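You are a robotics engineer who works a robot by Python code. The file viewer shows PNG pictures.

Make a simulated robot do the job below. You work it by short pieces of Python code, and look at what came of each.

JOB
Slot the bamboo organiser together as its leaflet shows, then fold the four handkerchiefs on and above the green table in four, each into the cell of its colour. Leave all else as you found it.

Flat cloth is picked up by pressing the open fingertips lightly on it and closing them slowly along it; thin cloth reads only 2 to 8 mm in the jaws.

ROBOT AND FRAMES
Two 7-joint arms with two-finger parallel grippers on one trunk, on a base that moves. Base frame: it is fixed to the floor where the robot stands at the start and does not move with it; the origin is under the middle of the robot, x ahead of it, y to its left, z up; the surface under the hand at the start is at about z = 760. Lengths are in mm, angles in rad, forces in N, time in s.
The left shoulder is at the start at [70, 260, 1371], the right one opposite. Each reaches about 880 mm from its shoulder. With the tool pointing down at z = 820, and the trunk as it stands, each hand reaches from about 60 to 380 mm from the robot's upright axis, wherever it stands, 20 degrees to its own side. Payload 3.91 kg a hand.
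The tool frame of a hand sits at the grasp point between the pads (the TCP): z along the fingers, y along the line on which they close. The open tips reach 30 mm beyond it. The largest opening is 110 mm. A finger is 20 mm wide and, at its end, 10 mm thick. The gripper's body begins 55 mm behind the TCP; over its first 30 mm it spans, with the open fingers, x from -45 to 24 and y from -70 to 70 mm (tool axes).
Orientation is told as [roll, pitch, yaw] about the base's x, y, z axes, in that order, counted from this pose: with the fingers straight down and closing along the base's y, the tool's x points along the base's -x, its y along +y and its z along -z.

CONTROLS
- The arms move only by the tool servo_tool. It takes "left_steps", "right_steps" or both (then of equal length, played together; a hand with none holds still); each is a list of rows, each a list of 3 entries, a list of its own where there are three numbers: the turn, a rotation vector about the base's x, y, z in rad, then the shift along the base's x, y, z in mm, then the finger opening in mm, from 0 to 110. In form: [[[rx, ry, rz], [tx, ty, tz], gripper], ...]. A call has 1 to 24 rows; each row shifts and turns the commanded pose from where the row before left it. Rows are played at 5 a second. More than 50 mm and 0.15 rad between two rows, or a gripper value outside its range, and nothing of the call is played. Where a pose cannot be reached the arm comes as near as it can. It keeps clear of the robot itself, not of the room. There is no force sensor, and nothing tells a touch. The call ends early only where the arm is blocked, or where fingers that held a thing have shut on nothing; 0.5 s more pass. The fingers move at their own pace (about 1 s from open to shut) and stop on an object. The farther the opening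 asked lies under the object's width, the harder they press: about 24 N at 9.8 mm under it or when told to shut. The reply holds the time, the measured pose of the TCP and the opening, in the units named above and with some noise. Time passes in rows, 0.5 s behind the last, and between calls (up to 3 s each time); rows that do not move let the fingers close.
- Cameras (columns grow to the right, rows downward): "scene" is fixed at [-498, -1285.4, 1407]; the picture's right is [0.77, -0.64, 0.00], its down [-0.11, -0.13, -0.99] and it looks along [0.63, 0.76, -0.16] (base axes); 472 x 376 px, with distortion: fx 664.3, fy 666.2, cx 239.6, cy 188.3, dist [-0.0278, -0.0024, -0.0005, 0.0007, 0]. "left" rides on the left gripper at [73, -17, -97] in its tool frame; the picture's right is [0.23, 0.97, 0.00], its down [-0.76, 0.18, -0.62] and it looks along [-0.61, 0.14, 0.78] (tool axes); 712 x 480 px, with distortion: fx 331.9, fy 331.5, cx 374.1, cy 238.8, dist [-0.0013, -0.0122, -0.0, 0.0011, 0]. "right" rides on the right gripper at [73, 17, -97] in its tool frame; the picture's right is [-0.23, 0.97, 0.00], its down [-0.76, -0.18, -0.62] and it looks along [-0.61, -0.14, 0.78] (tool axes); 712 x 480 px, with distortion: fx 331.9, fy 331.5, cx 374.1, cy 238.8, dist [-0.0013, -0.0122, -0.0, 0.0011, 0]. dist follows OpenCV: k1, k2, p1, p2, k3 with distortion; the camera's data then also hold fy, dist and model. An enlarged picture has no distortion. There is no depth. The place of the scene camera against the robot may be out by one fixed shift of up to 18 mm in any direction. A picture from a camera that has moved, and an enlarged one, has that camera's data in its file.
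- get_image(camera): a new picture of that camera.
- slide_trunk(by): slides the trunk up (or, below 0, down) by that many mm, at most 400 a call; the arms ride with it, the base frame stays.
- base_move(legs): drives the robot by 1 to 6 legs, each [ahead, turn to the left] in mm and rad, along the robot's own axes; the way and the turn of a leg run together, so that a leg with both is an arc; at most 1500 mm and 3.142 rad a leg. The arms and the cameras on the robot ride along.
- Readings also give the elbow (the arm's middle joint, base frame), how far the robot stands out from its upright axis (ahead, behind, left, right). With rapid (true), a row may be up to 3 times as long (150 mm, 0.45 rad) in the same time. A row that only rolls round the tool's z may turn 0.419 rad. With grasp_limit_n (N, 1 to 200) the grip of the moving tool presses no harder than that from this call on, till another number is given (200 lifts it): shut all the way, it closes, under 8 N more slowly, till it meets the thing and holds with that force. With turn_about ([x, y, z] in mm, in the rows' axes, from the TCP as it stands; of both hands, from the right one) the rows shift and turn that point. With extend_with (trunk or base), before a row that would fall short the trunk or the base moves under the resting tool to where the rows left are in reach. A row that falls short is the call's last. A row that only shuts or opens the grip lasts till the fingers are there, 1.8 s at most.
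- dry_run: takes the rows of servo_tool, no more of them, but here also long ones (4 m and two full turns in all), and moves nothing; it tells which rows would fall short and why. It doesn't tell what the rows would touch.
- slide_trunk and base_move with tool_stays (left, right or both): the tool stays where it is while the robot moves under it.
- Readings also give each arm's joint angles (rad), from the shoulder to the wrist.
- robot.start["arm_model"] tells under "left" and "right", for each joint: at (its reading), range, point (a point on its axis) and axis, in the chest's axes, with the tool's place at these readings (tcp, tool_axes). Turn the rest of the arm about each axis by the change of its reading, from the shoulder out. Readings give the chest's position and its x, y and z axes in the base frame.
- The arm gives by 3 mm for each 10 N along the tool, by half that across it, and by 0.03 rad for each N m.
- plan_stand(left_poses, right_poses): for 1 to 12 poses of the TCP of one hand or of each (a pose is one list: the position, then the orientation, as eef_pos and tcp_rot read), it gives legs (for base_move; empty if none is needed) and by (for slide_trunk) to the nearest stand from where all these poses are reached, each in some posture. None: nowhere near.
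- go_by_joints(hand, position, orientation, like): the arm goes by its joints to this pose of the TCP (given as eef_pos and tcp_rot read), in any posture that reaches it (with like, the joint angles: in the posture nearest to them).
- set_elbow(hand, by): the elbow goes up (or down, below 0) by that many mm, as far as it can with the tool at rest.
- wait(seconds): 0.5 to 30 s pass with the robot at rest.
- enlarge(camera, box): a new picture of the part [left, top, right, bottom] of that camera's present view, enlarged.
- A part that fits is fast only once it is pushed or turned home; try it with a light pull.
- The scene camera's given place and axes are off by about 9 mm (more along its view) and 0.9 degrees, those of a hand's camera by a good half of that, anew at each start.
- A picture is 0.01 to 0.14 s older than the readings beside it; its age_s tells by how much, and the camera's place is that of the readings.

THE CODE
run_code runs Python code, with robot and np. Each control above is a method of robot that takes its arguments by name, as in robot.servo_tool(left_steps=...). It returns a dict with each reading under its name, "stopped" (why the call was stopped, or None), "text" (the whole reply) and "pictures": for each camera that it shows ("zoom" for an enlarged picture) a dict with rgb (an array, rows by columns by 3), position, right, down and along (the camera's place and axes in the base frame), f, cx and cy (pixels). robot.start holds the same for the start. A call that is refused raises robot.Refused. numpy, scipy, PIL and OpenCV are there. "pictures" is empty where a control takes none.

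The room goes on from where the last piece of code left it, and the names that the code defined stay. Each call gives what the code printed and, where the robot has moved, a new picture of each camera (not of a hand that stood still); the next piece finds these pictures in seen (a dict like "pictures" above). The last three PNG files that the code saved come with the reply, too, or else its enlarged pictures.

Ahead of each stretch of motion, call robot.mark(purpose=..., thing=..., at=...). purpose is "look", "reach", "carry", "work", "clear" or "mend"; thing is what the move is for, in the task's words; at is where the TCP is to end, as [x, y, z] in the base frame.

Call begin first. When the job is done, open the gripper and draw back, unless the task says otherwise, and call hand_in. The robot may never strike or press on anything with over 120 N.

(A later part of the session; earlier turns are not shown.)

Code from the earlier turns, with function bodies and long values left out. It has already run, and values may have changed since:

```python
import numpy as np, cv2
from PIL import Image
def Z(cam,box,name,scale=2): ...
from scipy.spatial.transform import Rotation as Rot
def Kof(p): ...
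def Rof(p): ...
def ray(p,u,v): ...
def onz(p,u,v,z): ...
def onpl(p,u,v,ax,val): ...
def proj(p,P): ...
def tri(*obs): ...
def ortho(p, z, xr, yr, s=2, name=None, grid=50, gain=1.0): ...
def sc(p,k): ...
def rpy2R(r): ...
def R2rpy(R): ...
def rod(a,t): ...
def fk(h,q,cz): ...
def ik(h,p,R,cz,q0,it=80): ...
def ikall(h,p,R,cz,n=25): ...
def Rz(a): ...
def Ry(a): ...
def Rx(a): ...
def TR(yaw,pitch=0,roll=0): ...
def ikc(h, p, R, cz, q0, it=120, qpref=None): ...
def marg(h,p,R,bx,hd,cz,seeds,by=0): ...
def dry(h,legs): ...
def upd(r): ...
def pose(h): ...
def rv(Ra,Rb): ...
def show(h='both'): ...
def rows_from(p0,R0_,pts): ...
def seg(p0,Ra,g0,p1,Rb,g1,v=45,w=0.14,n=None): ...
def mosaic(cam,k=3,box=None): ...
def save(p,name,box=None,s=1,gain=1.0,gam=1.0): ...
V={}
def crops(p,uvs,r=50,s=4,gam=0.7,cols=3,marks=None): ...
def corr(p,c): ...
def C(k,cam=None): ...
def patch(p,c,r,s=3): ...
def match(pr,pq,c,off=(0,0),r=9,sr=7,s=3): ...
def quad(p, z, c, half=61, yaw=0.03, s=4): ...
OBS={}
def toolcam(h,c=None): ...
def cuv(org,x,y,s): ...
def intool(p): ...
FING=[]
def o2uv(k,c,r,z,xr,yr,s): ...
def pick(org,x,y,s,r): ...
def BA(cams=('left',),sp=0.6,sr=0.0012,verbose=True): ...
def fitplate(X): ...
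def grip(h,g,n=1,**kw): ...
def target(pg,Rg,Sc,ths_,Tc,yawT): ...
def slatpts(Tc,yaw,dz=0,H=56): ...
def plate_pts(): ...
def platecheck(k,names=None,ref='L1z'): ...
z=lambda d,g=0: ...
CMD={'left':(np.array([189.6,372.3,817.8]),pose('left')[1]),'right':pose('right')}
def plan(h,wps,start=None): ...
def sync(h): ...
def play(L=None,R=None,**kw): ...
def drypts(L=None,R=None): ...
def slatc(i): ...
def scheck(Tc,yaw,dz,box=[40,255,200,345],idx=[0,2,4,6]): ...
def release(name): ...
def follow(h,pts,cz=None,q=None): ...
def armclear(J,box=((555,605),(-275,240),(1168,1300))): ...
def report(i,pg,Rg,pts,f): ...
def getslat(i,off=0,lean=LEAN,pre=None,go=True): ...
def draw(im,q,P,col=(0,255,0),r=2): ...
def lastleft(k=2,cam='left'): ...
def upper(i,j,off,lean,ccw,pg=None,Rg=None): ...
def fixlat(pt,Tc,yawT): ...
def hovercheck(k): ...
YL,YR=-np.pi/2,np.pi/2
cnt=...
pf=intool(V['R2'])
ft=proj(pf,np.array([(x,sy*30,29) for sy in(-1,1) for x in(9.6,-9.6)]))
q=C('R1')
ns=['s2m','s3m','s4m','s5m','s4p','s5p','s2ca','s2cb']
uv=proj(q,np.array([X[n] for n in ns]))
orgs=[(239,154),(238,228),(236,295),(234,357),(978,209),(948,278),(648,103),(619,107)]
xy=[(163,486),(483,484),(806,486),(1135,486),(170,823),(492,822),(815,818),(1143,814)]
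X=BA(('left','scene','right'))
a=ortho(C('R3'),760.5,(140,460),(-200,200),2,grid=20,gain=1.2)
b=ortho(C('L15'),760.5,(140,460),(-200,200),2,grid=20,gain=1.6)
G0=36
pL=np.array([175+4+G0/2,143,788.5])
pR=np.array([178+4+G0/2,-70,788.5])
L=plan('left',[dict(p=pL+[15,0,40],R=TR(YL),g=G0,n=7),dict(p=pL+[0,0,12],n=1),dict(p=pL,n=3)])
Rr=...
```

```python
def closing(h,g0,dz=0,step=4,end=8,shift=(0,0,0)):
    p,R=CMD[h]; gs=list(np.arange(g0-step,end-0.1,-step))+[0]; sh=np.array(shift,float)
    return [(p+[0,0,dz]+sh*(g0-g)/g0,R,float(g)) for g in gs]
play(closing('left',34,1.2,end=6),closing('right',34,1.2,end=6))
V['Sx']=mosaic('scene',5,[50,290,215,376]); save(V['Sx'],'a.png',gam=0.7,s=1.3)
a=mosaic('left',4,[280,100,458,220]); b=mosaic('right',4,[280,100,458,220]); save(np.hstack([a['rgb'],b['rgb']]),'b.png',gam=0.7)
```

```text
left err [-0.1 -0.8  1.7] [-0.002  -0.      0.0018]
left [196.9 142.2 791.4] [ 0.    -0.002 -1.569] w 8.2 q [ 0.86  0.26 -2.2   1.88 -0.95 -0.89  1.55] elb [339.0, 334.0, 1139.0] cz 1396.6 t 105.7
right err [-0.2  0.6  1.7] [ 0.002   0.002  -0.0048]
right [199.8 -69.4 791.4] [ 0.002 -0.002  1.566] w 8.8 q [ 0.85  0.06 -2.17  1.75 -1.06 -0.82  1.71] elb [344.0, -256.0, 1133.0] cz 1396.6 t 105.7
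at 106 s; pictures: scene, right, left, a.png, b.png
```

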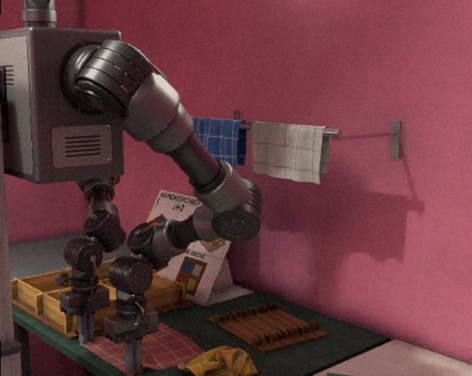

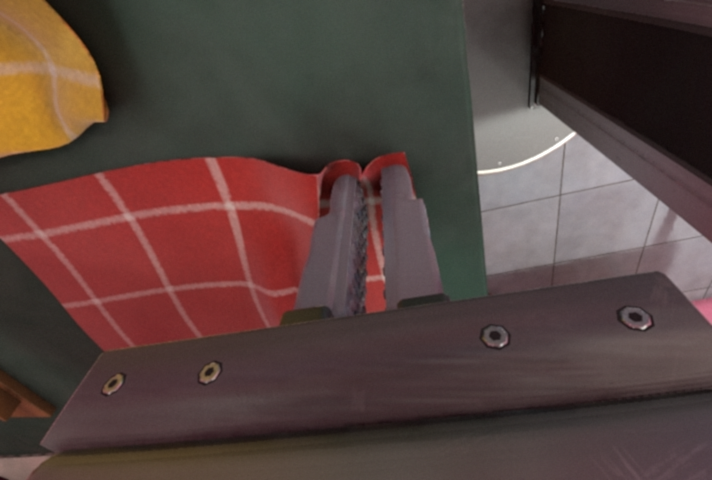

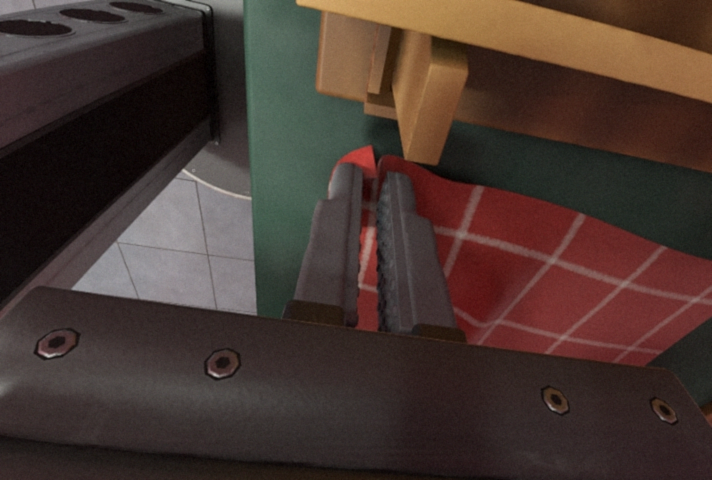

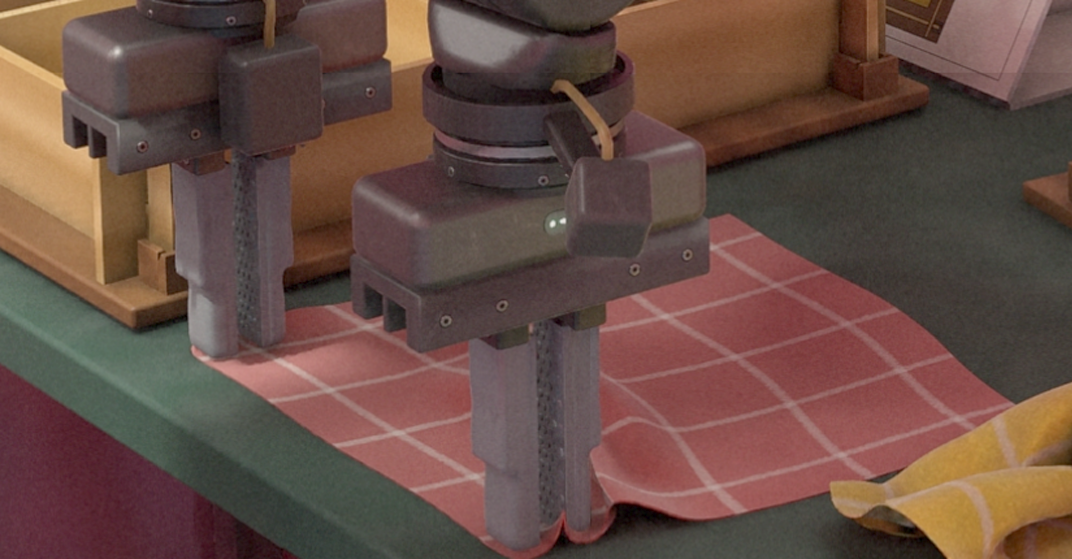

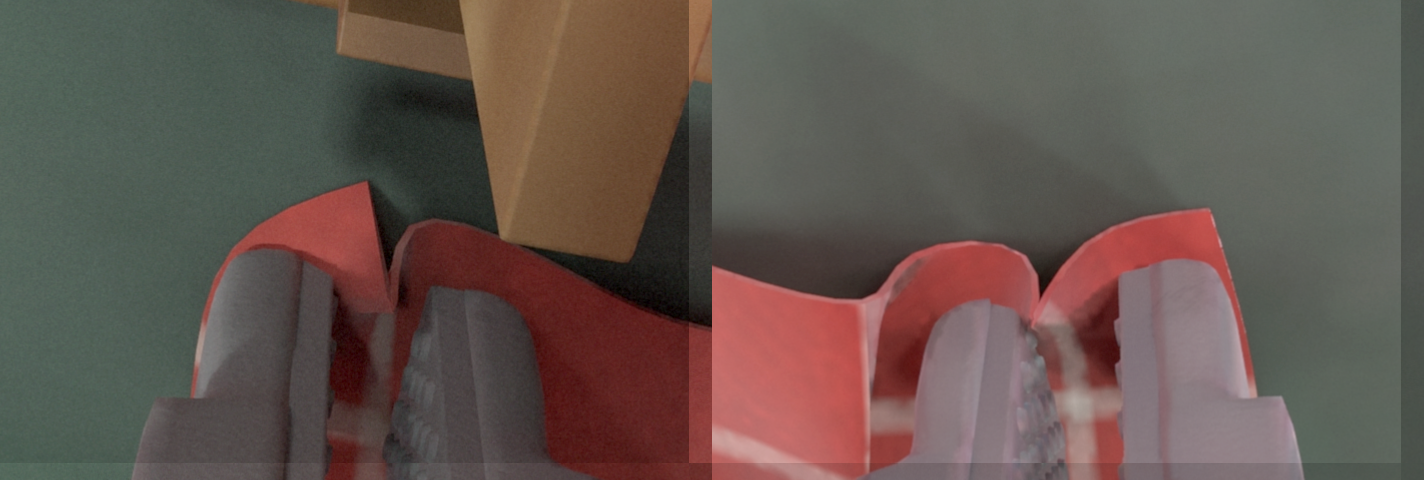

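```python
def views(z=761,xr=(140,480),yr=(-200,200),s=1.8,name='a.png',cams=('right','left','scene'),sbox=[50,290,270,376],grid=20):
    out=[]
    for c in cams:
        V['c'+c]=mosaic(c,3 if c!='scene' else 5,[0,0,712,330] if c!='scene' else sbox)
        im=ortho(C('c'+c),z,xr,yr,s,grid=0); im=np.clip(255*(im/255.)**0.7,0,255).astype(np.uint8)
        ov=im.copy()
        for x in range(int(np.ceil(xr[0]/grid))*grid,int(xr[1])+1,grid):
            r=int(round((xr[1]-x)*s)); cv2.line(ov,(0,r),(im.shape[1],r),(0,255,255),1)
        for y in range(int(np.ceil(yr[0]/grid))*grid,int(yr[1])+1,grid):
            cc=int(round((yr[1]-y)*s)); cv2.line(ov,(cc,0),(cc,im.shape[0]),(0,255,255),1)
        im=cv2.addWeighted(im,0.8,ov,0.2,0)
        for x in range(int(np.ceil(xr[0]/grid))*grid,int(xr[1])+1,grid): cv2.putText(im,str(x),(2,int(round((xr[1]-x)*s))-2),0,0.35,(255,255,0),1)
        for y in range(int(np.ceil(yr[0]/(2*grid)))*2*grid,int(yr[1])+1,2*grid): cv2.putText(im,str(y),(int(round((yr[1]-y)*s))+2,12),0,0.35,(255,255,0),1)
        out.append(im)
    if len(out)==3: out=[np.vstack([np.hstack(out[:2]),np.hstack([out[2],np.zeros_like(out[2])])])]
    Image.fromarray(np.hstack(out)).save(name)
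views()
```

```text
at 106 s; pictures: a.png
```

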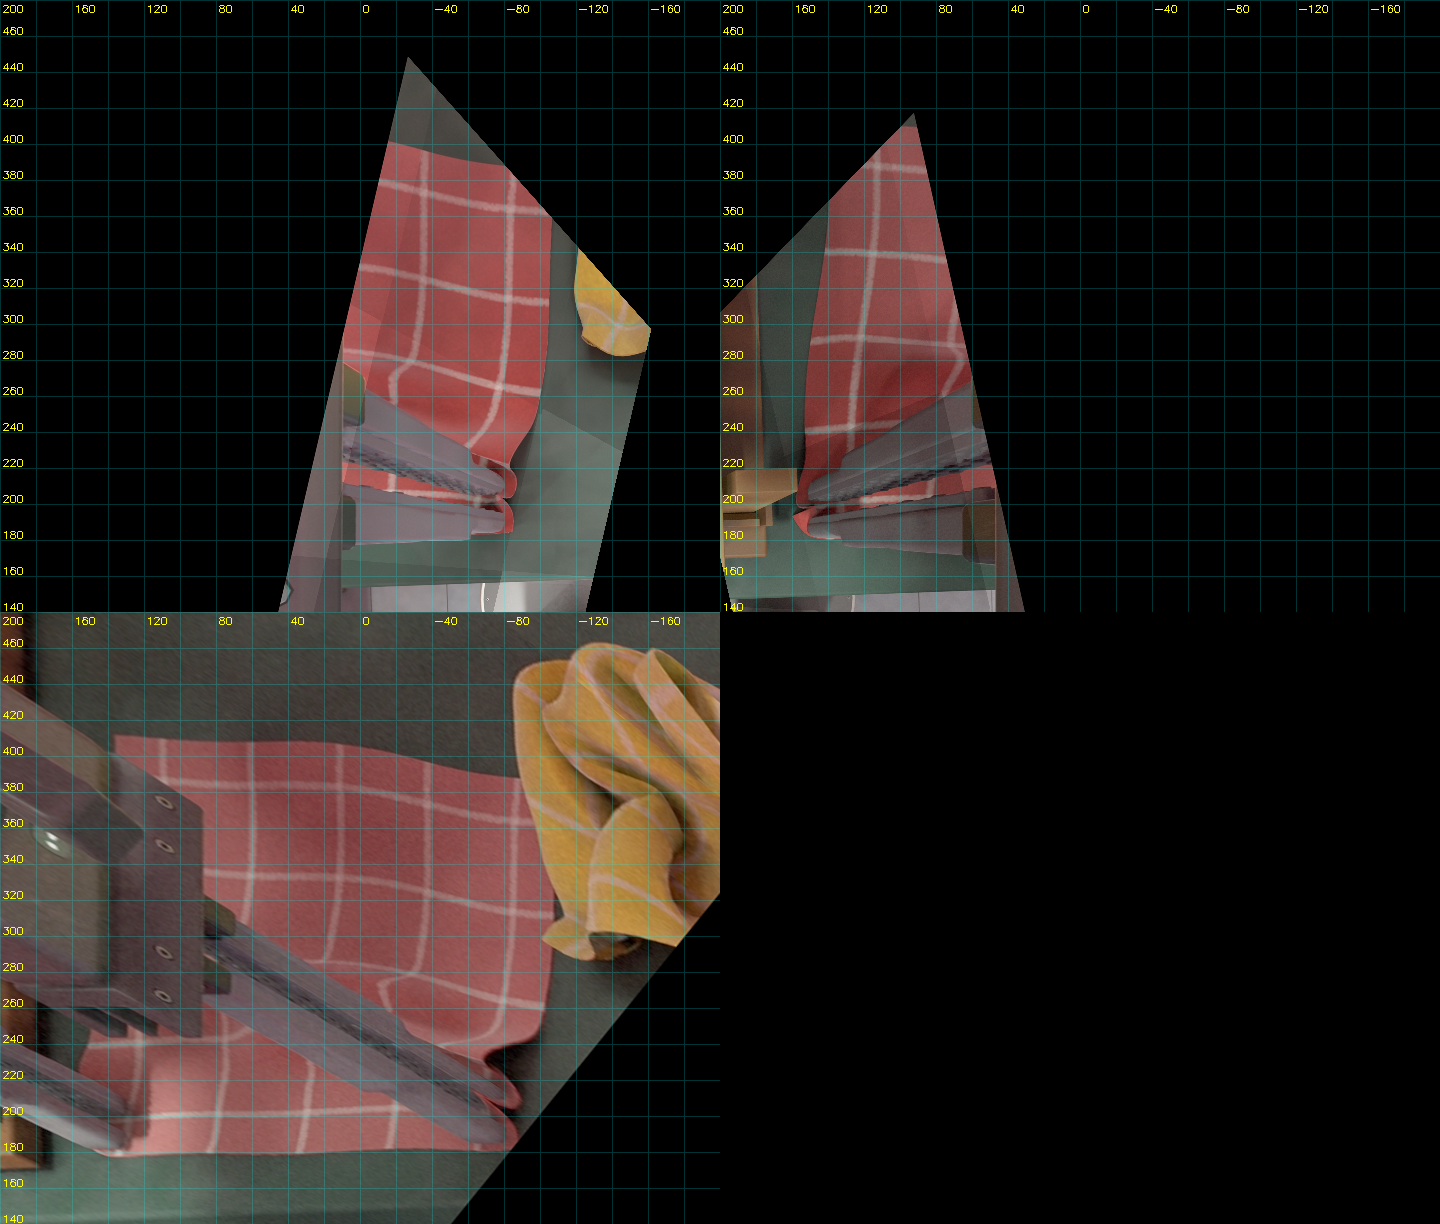

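```python
def arc(h,p1,R1,H,t0=0,t1=1,n=10,p0=None,Ra=None,g=0):
    if p0 is None: p0,Ra=CMD[h]
    p1=np.array(p1,float); r=rv(Ra,R1); out=[]
    for t in np.linspace(t0,t1,n+1)[1:]:
        s=(1-np.cos(np.pi*t))/2; s=0.75*s+0.25*t
        out.append((p0+(p1-p0)*s+[0,0,H*np.sin(np.pi*t)],Rot.from_rotvec(r*s).as_matrix()@Ra,g))
    return out
tL,tR=np.array([376,122,799.]),np.array([355,-90,799.])
RL_,RR_=Rz(-0.1)@Ry(0.3)@TR(YL),Rz(-0.1)@Ry(0.3)@TR(YR)
a0={h:CMD[h] for h in CMD}
L=arc('left',tL,RL_,68,0,0.7,9); Rr=arc('right',tR,RR_,68,0,0.7,9)
drypts(arc('left',tL,RL_,68),arc('right',tR,RR_,68))
robot.mark(purpose='work',thing='red handkerchief, first fold',at=tL.tolist())
play(L,Rr)
views()
save(V['cscene'],'b.png',gam=0.7,s=1.2)
```

```text
DRY: every row is in reach
left err [ 0.79 -0.12  1.42] [-0.0007 -0.0011 -0.0001]
left [335.7 126.7 853.3] [-0.23   0.002 -1.648] w 1.8 q [ 1.13  0.25 -2.01  1.67 -1.11 -0.26  1.33] elb [402.0, 328.0, 1224.0] cz 1395.8 t 108.0
right err [0.78 0.21 1.52] [0.0014 0.0007 0.0023]
right [320.2 -85.2 853.4] [ 0.232 -0.004  1.496] w 2.2 q [ 1.08  0.19 -1.96  1.66 -1.13 -0.29  1.52] elb [397.0, -304.0, 1208.0] cz 1395.8 t 108.0
at 108 s; pictures: scene, right, left, a.png, b.png
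```

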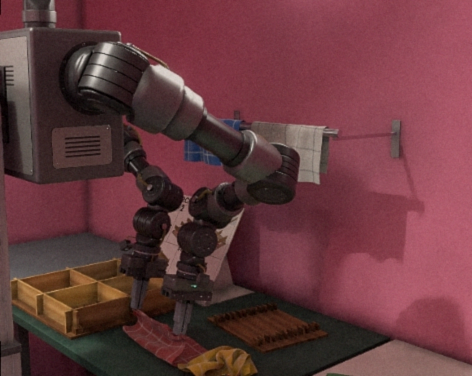

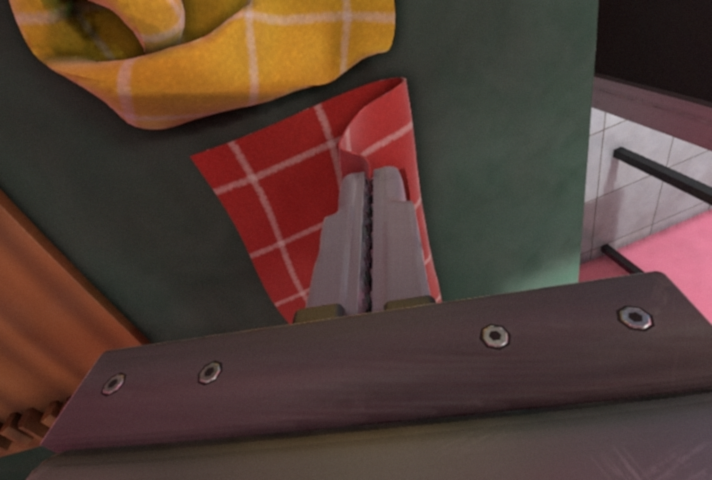

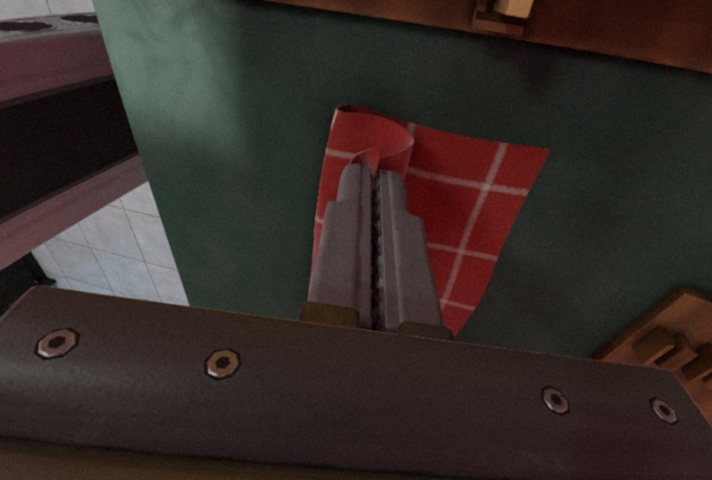

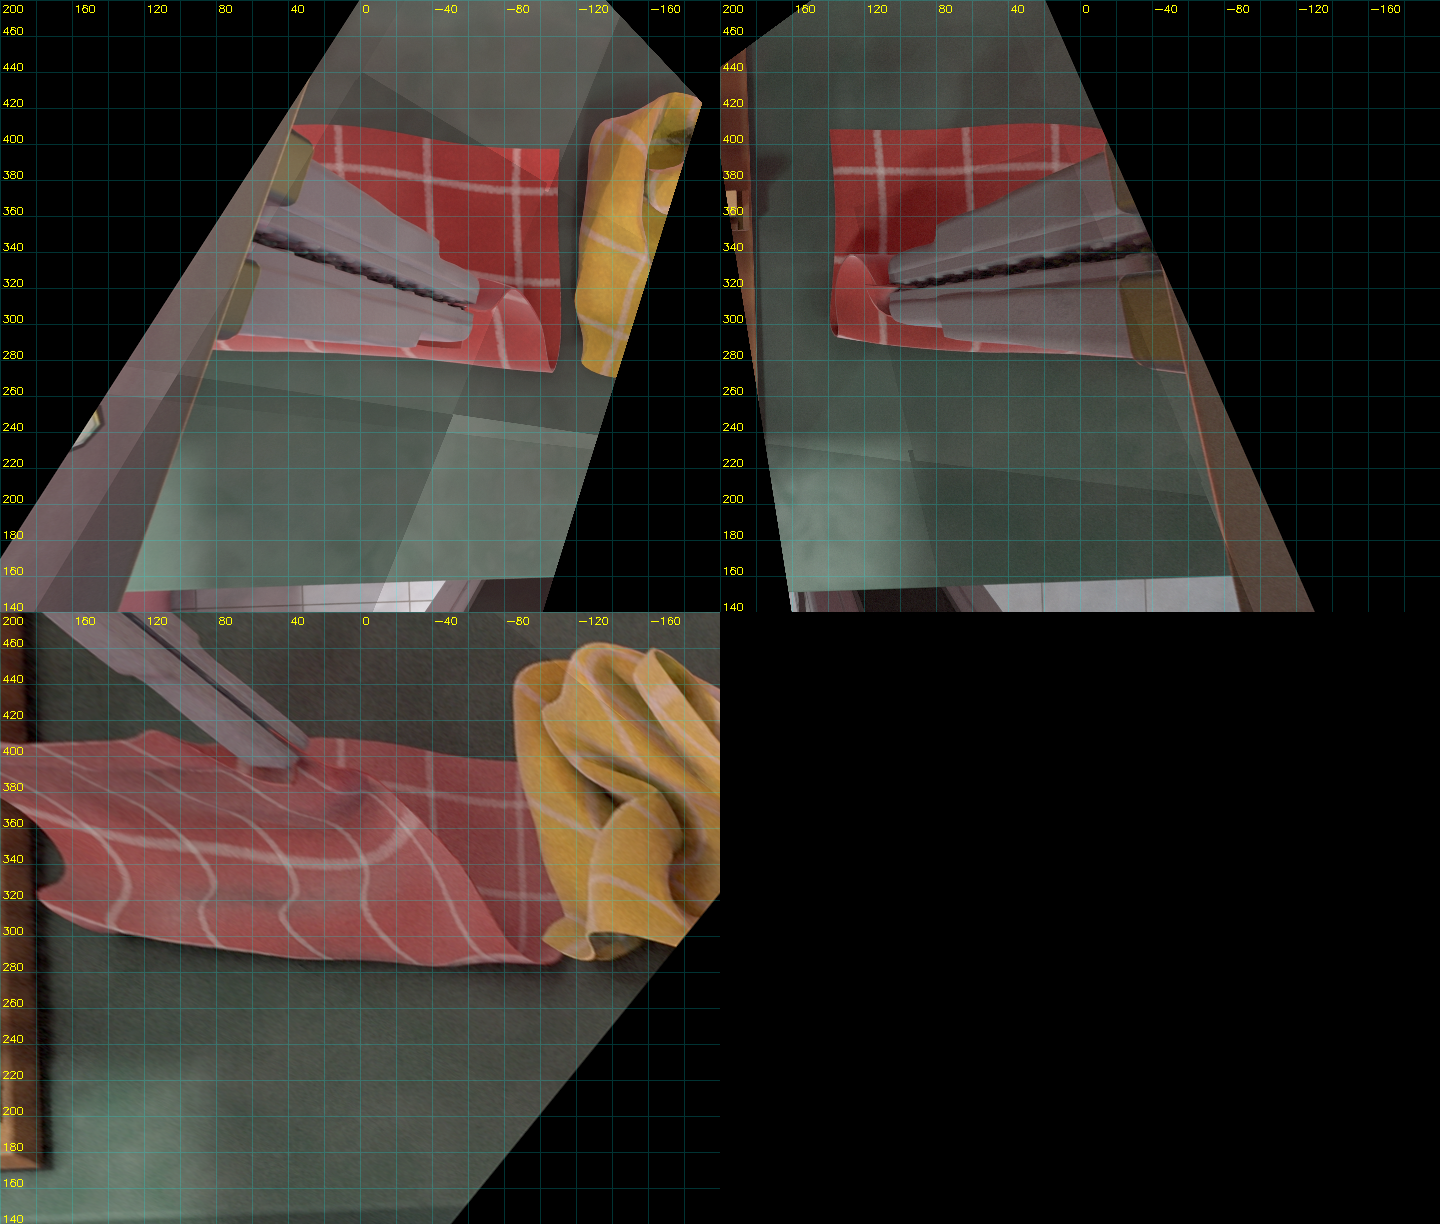

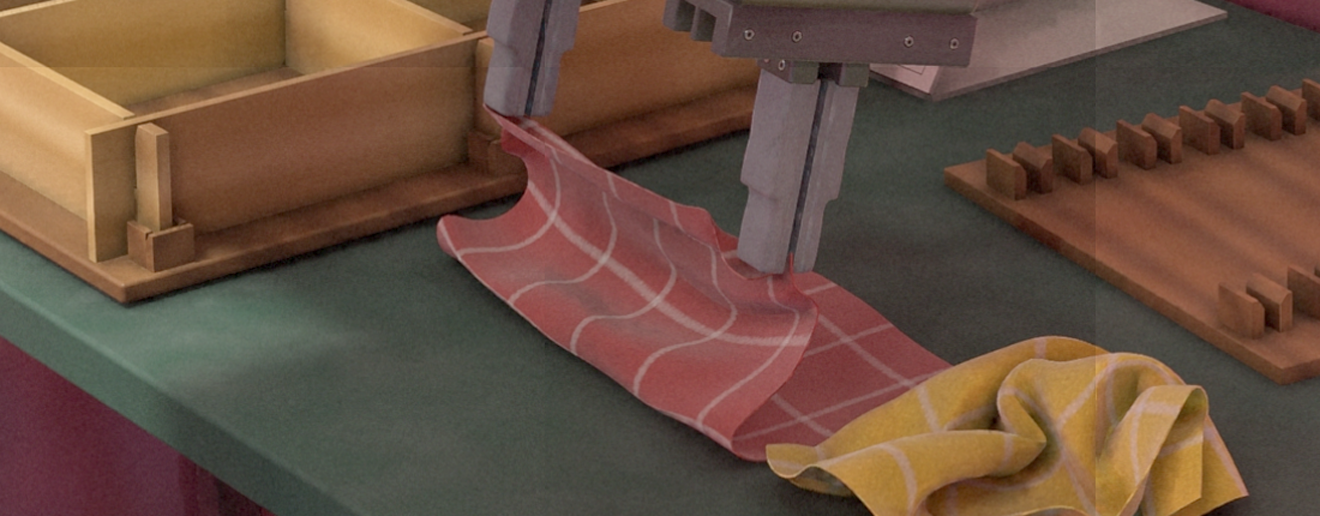

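```python
tL,tR=np.array([388,121,799.]),np.array([378,-92,799.])
RL_,RR_=Rz(-0.045)@Ry(0.3)@TR(YL),Rz(-0.045)@Ry(0.3)@TR(YR)
L=plan('left',[dict(p=tL+[-28,2,45],R=RL_,n=1),dict(p=tL+[-10,0,28],n=1),dict(p=tL+[-2,0,10],n=1),dict(p=tL,n=1)])
Rr=plan('right',[dict(p=tR+[-30,2,45],R=RR_,n=1),dict(p=tR+[-10,0,28],n=1),dict(p=tR+[-2,0,10],n=1),dict(p=tR,n=1)])
play(L,Rr)
V['Sx']=mosaic('scene',6,[100,300,215,376]); save(V['Sx'],'a.png',gam=0.7,s=1.5)
a=mosaic('left',4,[280,100,458,220]); b=mosaic('right',4,[280,100,458,220]); save(np.hstack([a['rgb'],b['rgb']]),'b.png',gam=0.7)
```

```text
left err [0. 0. 1.] [-0.0031 -0.0019 -0.0002]
left [388. 121. 800.] [-0.298 -0.003 -1.616] w 1.8 q [ 1.07  0.14 -2.06  1.22 -1.03 -0.02  1.08] elb [396.0, 285.0, 1204.0] cz 1396.7 t 109.6
right err [0.9 0.3 2.4] [-0.0018  0.0041 -0.0008]
right [378.9 -91.7 801.4] [0.304 0.002 1.525] w 2.2 q [ 1.04  0.1  -1.99  1.2  -1.07 -0.05  1.18] elb [391.0, -271.0, 1194.0] cz 1396.7 t 109.6
at 110 s; pictures: scene, right, left, a.png, b.png
```

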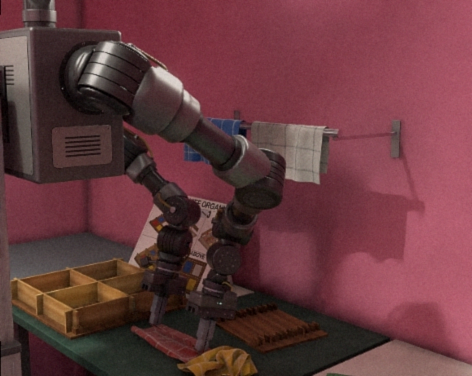

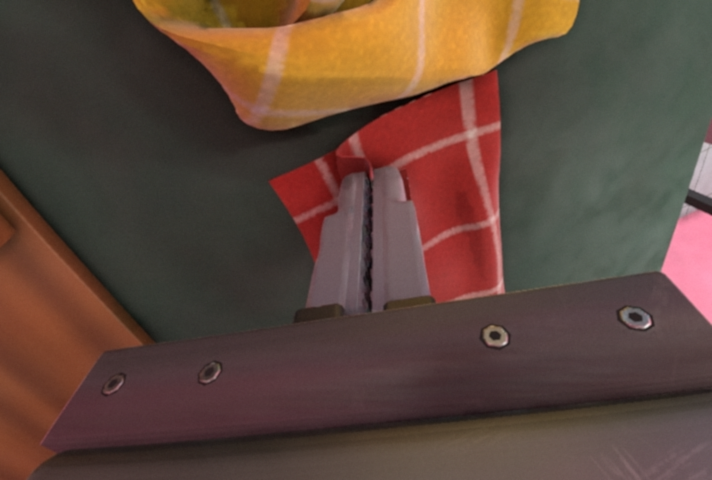

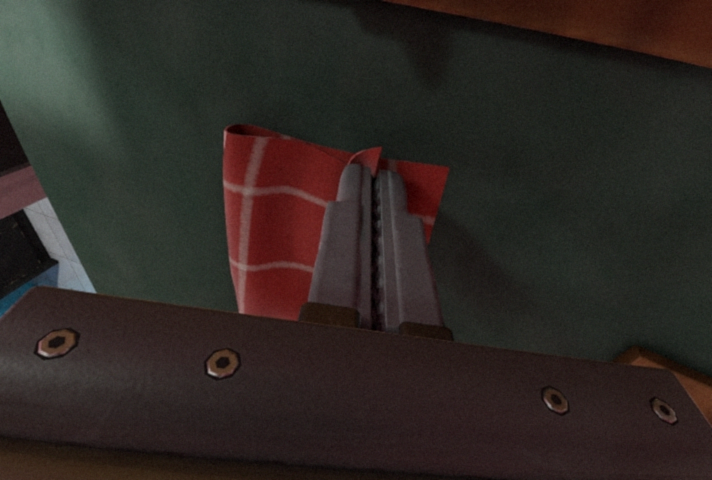

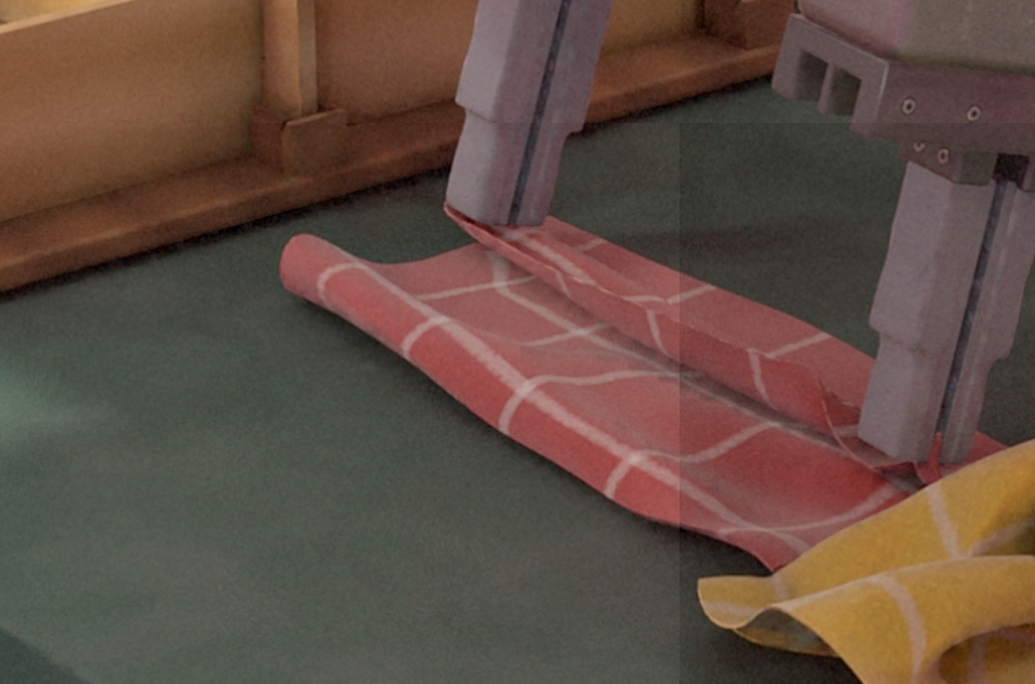

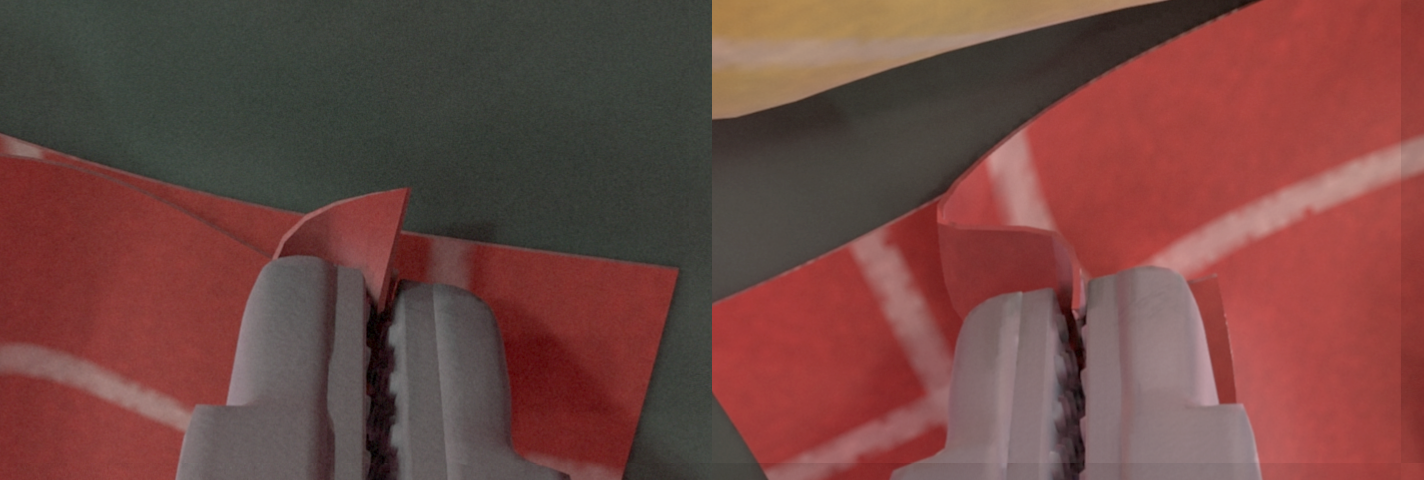

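```python
views(z=764,xr=(250,450),yr=(-160,180),s=2.2)
```

```text
at 110 s; pictures: a.png
```

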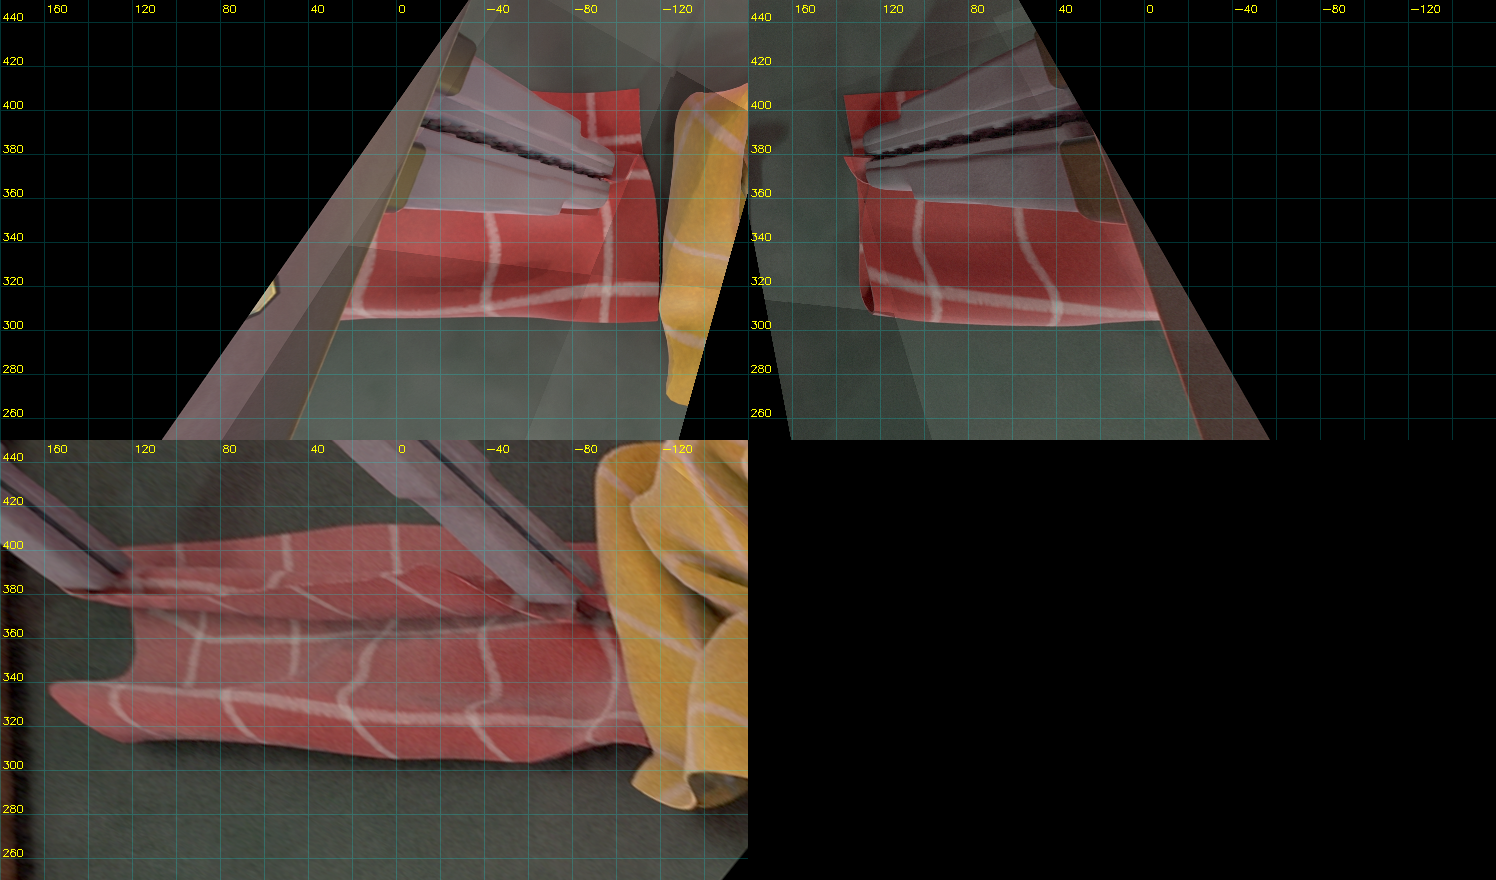

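```python
robot.mark(purpose='mend',thing='red handkerchief, first fold',at=[365,121,799])
RL0,RR0=Rz(-0.0)@TR(YL),Rz(-0.0)@TR(YR)
def both(wl,wr): return plan('left',wl),plan('right',wr)
L,Rr=both([dict(p=[365,121,830],n=1),dict(p=[325,121,852],R=Ry(0.15)@RL0,n=2),dict(p=[270,121,862],R=RL0,n=2)],[dict(p=[358,-92,830],n=1),dict(p=[322,-92,852],R=Ry(0.15)@RR0,n=2),dict(p=[270,-92,862],R=RR0,n=2)])
play(L,Rr)
views(z=761,xr=(230,450),yr=(-160,180),s=2.2,sbox=[90,290,215,376]); save(V['cscene'],'b.png',gam=0.7,s=1.6)
```

```text
left err [-0.3 -0.4  0.9] [-0.002  -0.002  -0.0002]
left [269.7 120.6 862.9] [ 0.002 -0.002 -1.571] w 1.8 q [ 1.06  0.22 -2.09  1.98 -1.17 -0.7   1.75] elb [390.0, 317.0, 1201.0] cz 1396.6 t 111.1
right err [0.3 0.  0.6] [ 0.002   0.003  -0.0038]
right [270.3 -92.  862.6] [ 0.003 -0.002  1.567] w 2.2 q [ 1.04  0.15 -2.06  1.93 -1.22 -0.68  1.78] elb [390.0, -290.0, 1195.0] cz 1396.6 t 111.1
at 111 s; pictures: scene, right, left, a.png, b.png
```

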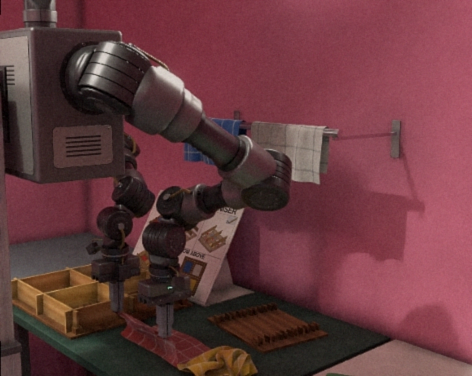

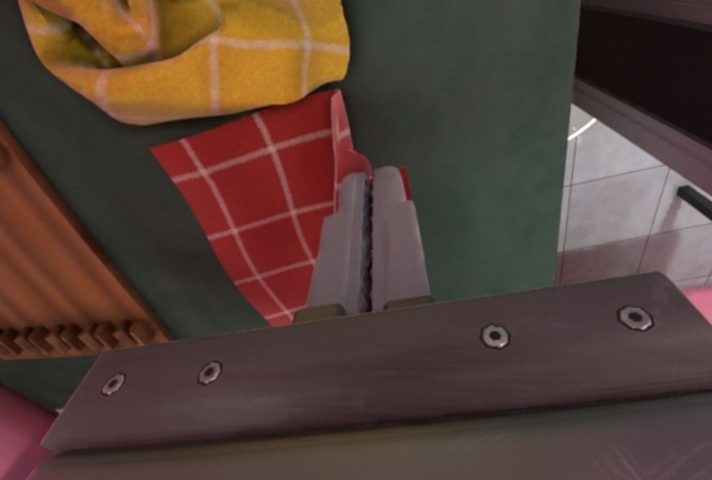

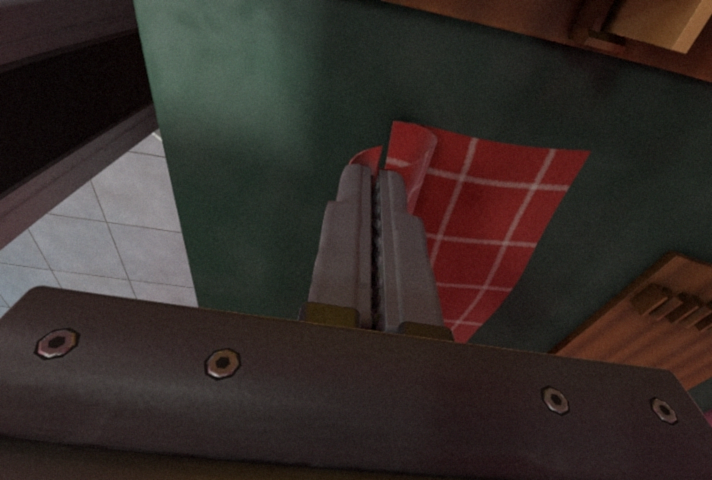

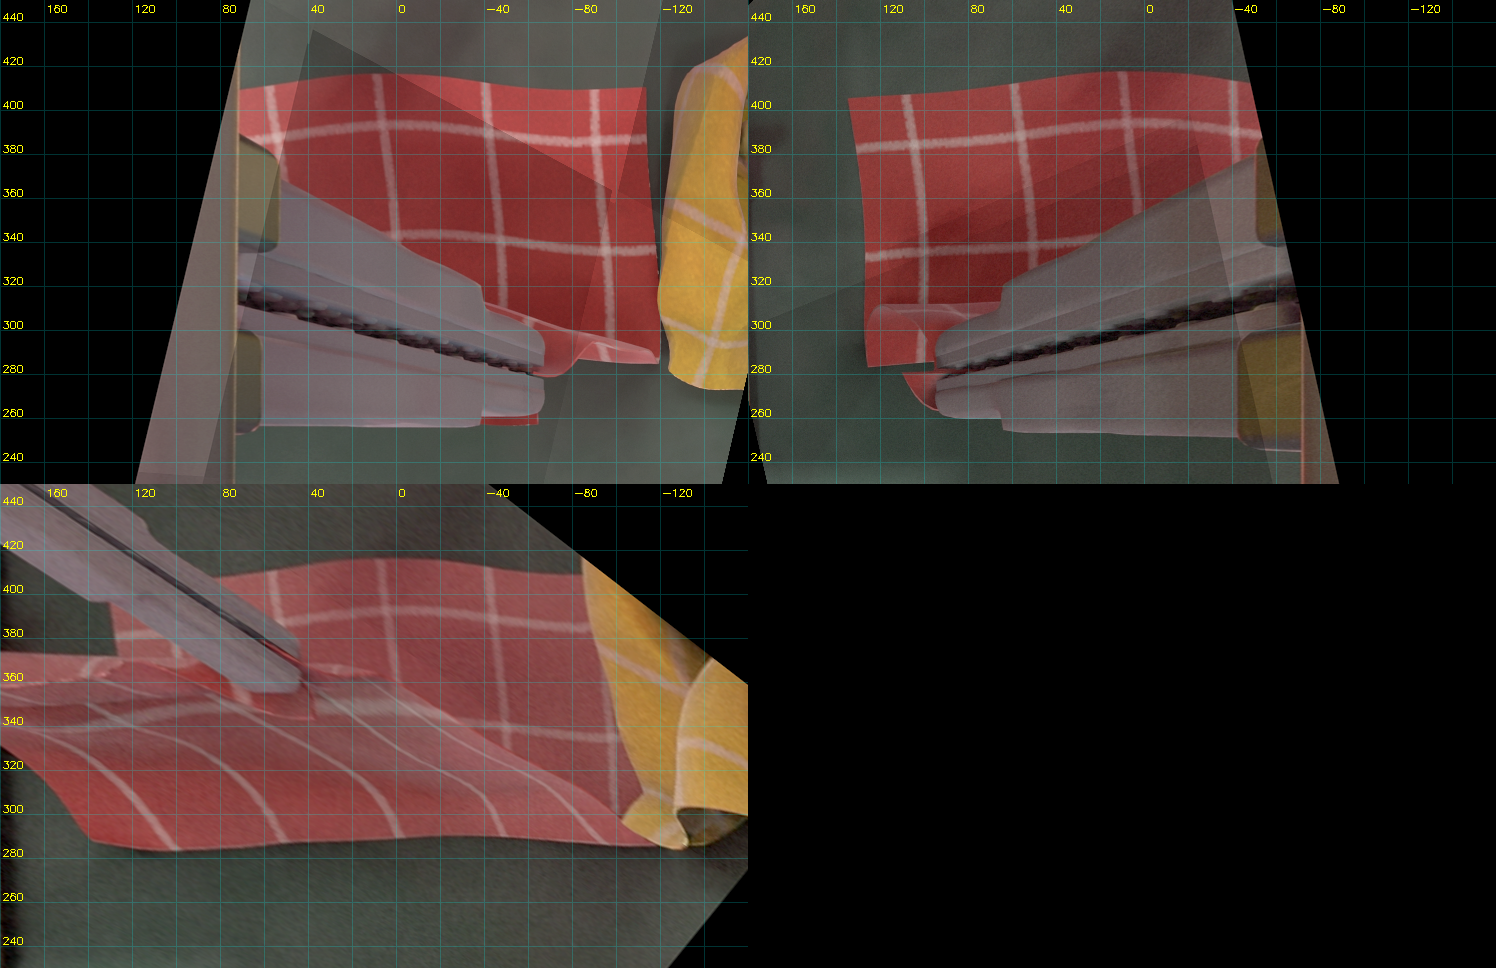

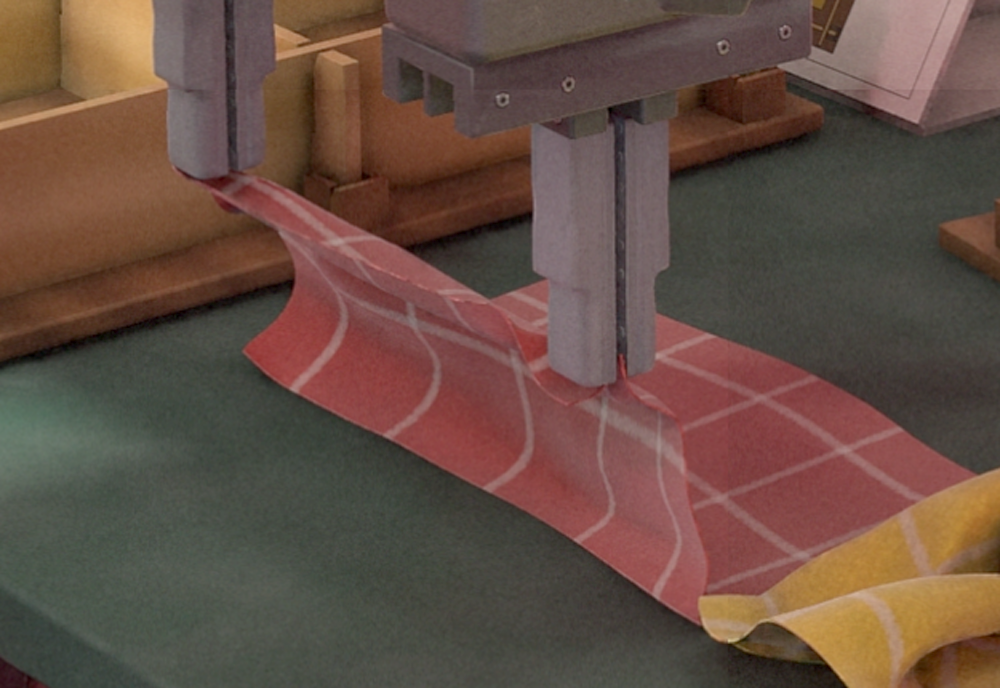

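```python
def tcp_from_tip(tip,R): return np.array(tip,float)-30*R[:,2]
def circ(h,c,rad,a0,a1,Ra,Rb,u=(1,0,0),n=6,g=0,zf=1.0):
    out=[]; r=rv(Ra,Rb); u=np.array(u,float)
    for t in np.linspace(0,1,n+1)[1:]:
        a=a0+(a1-a0)*t; R=Rot.from_rotvec(r*t).as_matrix()@Ra
        tip=np.array(c,float)+rad*(-np.cos(a)*u+zf*np.sin(a)*np.array([0,0,1.]))
        out.append((tcp_from_tip(tip,R),R,g))
    return out
L=circ('left',(285,119,761),78,1.35,np.pi-0.13,RL0,Ry(0.3)@RL0,n=7,zf=0.92)
Rr=circ('right',(287,-94,761),68,1.3,np.pi-0.15,RR0,Ry(0.3)@RR0,n=7)
robot.mark(purpose='work',thing='red handkerchief, first fold',at=L[-1][0].tolist())
play(L,Rr)
V['Sx']=mosaic('scene',6,[100,300,215,376]); a=V['Sx']['rgb']
L,Rr=both([dict(p=CMD['left'][0]+[0,0,5],g=40,n=2)],[dict(p=CMD['right'][0]+[0,0,5],g=40,n=2)])
play(L,Rr)
V['Sx']=mosaic('scene',6,[100,300,215,376]); save(np.hstack([a,V['Sx']['rgb']]),'a.png',gam=0.7,s=1.1)
```

```text
left err [-0.21 -0.5   1.04] [-0.003  -0.003  -0.0022]
left [371.  118.5 800. ] [-0.297 -0.003 -1.573] w 1.8 q [ 1.05  0.17 -2.01  1.28 -1.05 -0.08  1.14] elb [391.0, 296.0, 1196.0] cz 1396.0 t 113.4
right err [-0.3   0.4   1.98] [-0.002   0.004   0.0002]
right [362.8 -93.6 801.8] [0.304 0.002 1.571] w 2.2 q [ 1.04  0.12 -2.    1.27 -1.07 -0.09  1.18] elb [390.0, -276.0, 1193.0] cz 1396.0 t 113.4
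left err [0.89 0.5  0.84] [ 0.003   0.002  -0.0032]
left [372.1 119.5 804.8] [-0.302  0.003 -1.574] w 39.8 q [ 1.06  0.17 -2.01  1.29 -1.06 -0.08  1.15] elb [393.0, 296.0, 1199.0] cz 1395.9 t 114.4
right err [0.3  0.1  0.48] [-0.      0.004   0.0002]
right [363.4 -93.9 805.3] [0.304 0.    1.571] w 40.1 q [ 1.04  0.12 -2.    1.28 -1.07 -0.09  1.19] elb [392.0, -278.0, 1195.0] cz 1395.9 t 114.4
at 114 s; pictures: scene, right, left, a.png
```

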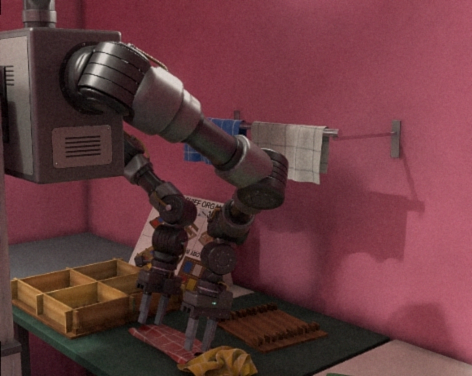

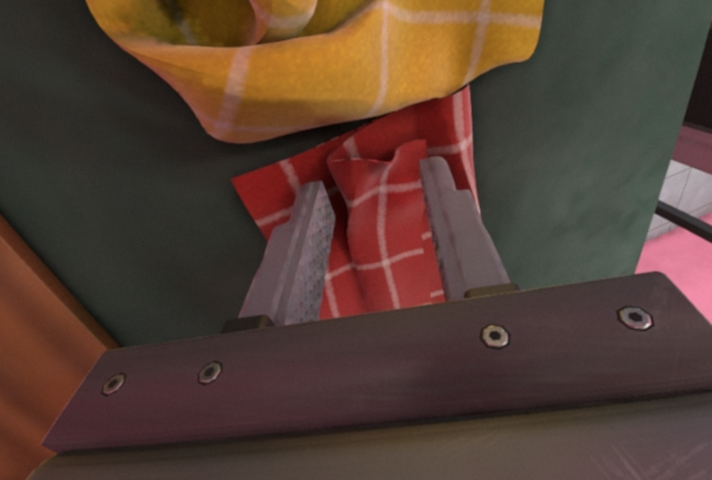

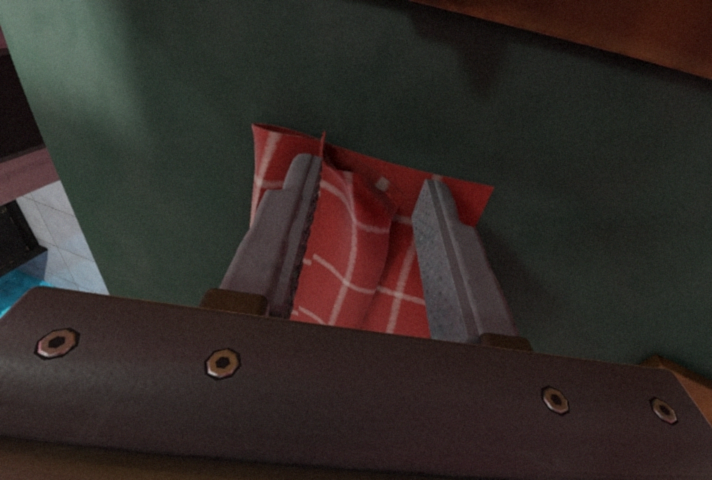

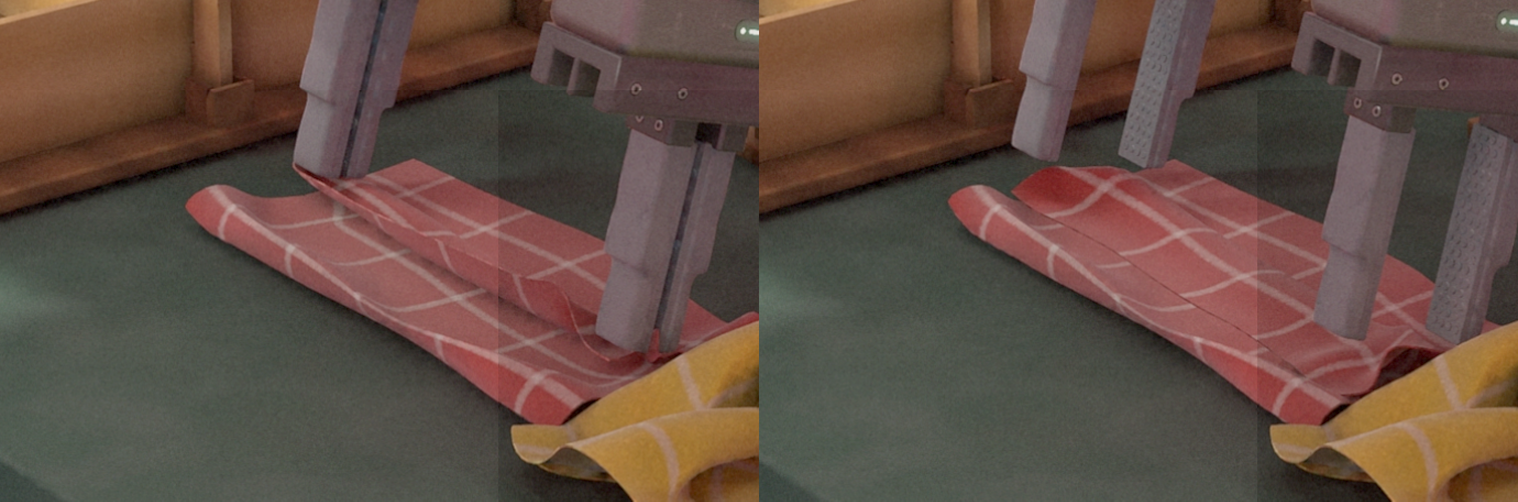

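```python
views(z=764,xr=(250,450),yr=(-160,180),s=2.2,sbox=[110,305,215,376])
a=mosaic('left',4,[230,100,500,320]); b=mosaic('right',4,[230,70,500,290]); save(np.hstack([a['rgb'],b['rgb']]),'b.png',gam=0.6,s=0.72)
c=mosaic('scene',6,[122,315,200,367]); save(c,'c.png',gam=0.6,s=2.5)
```

```text
at 114 s; pictures: a.png, b.png, c.png
```

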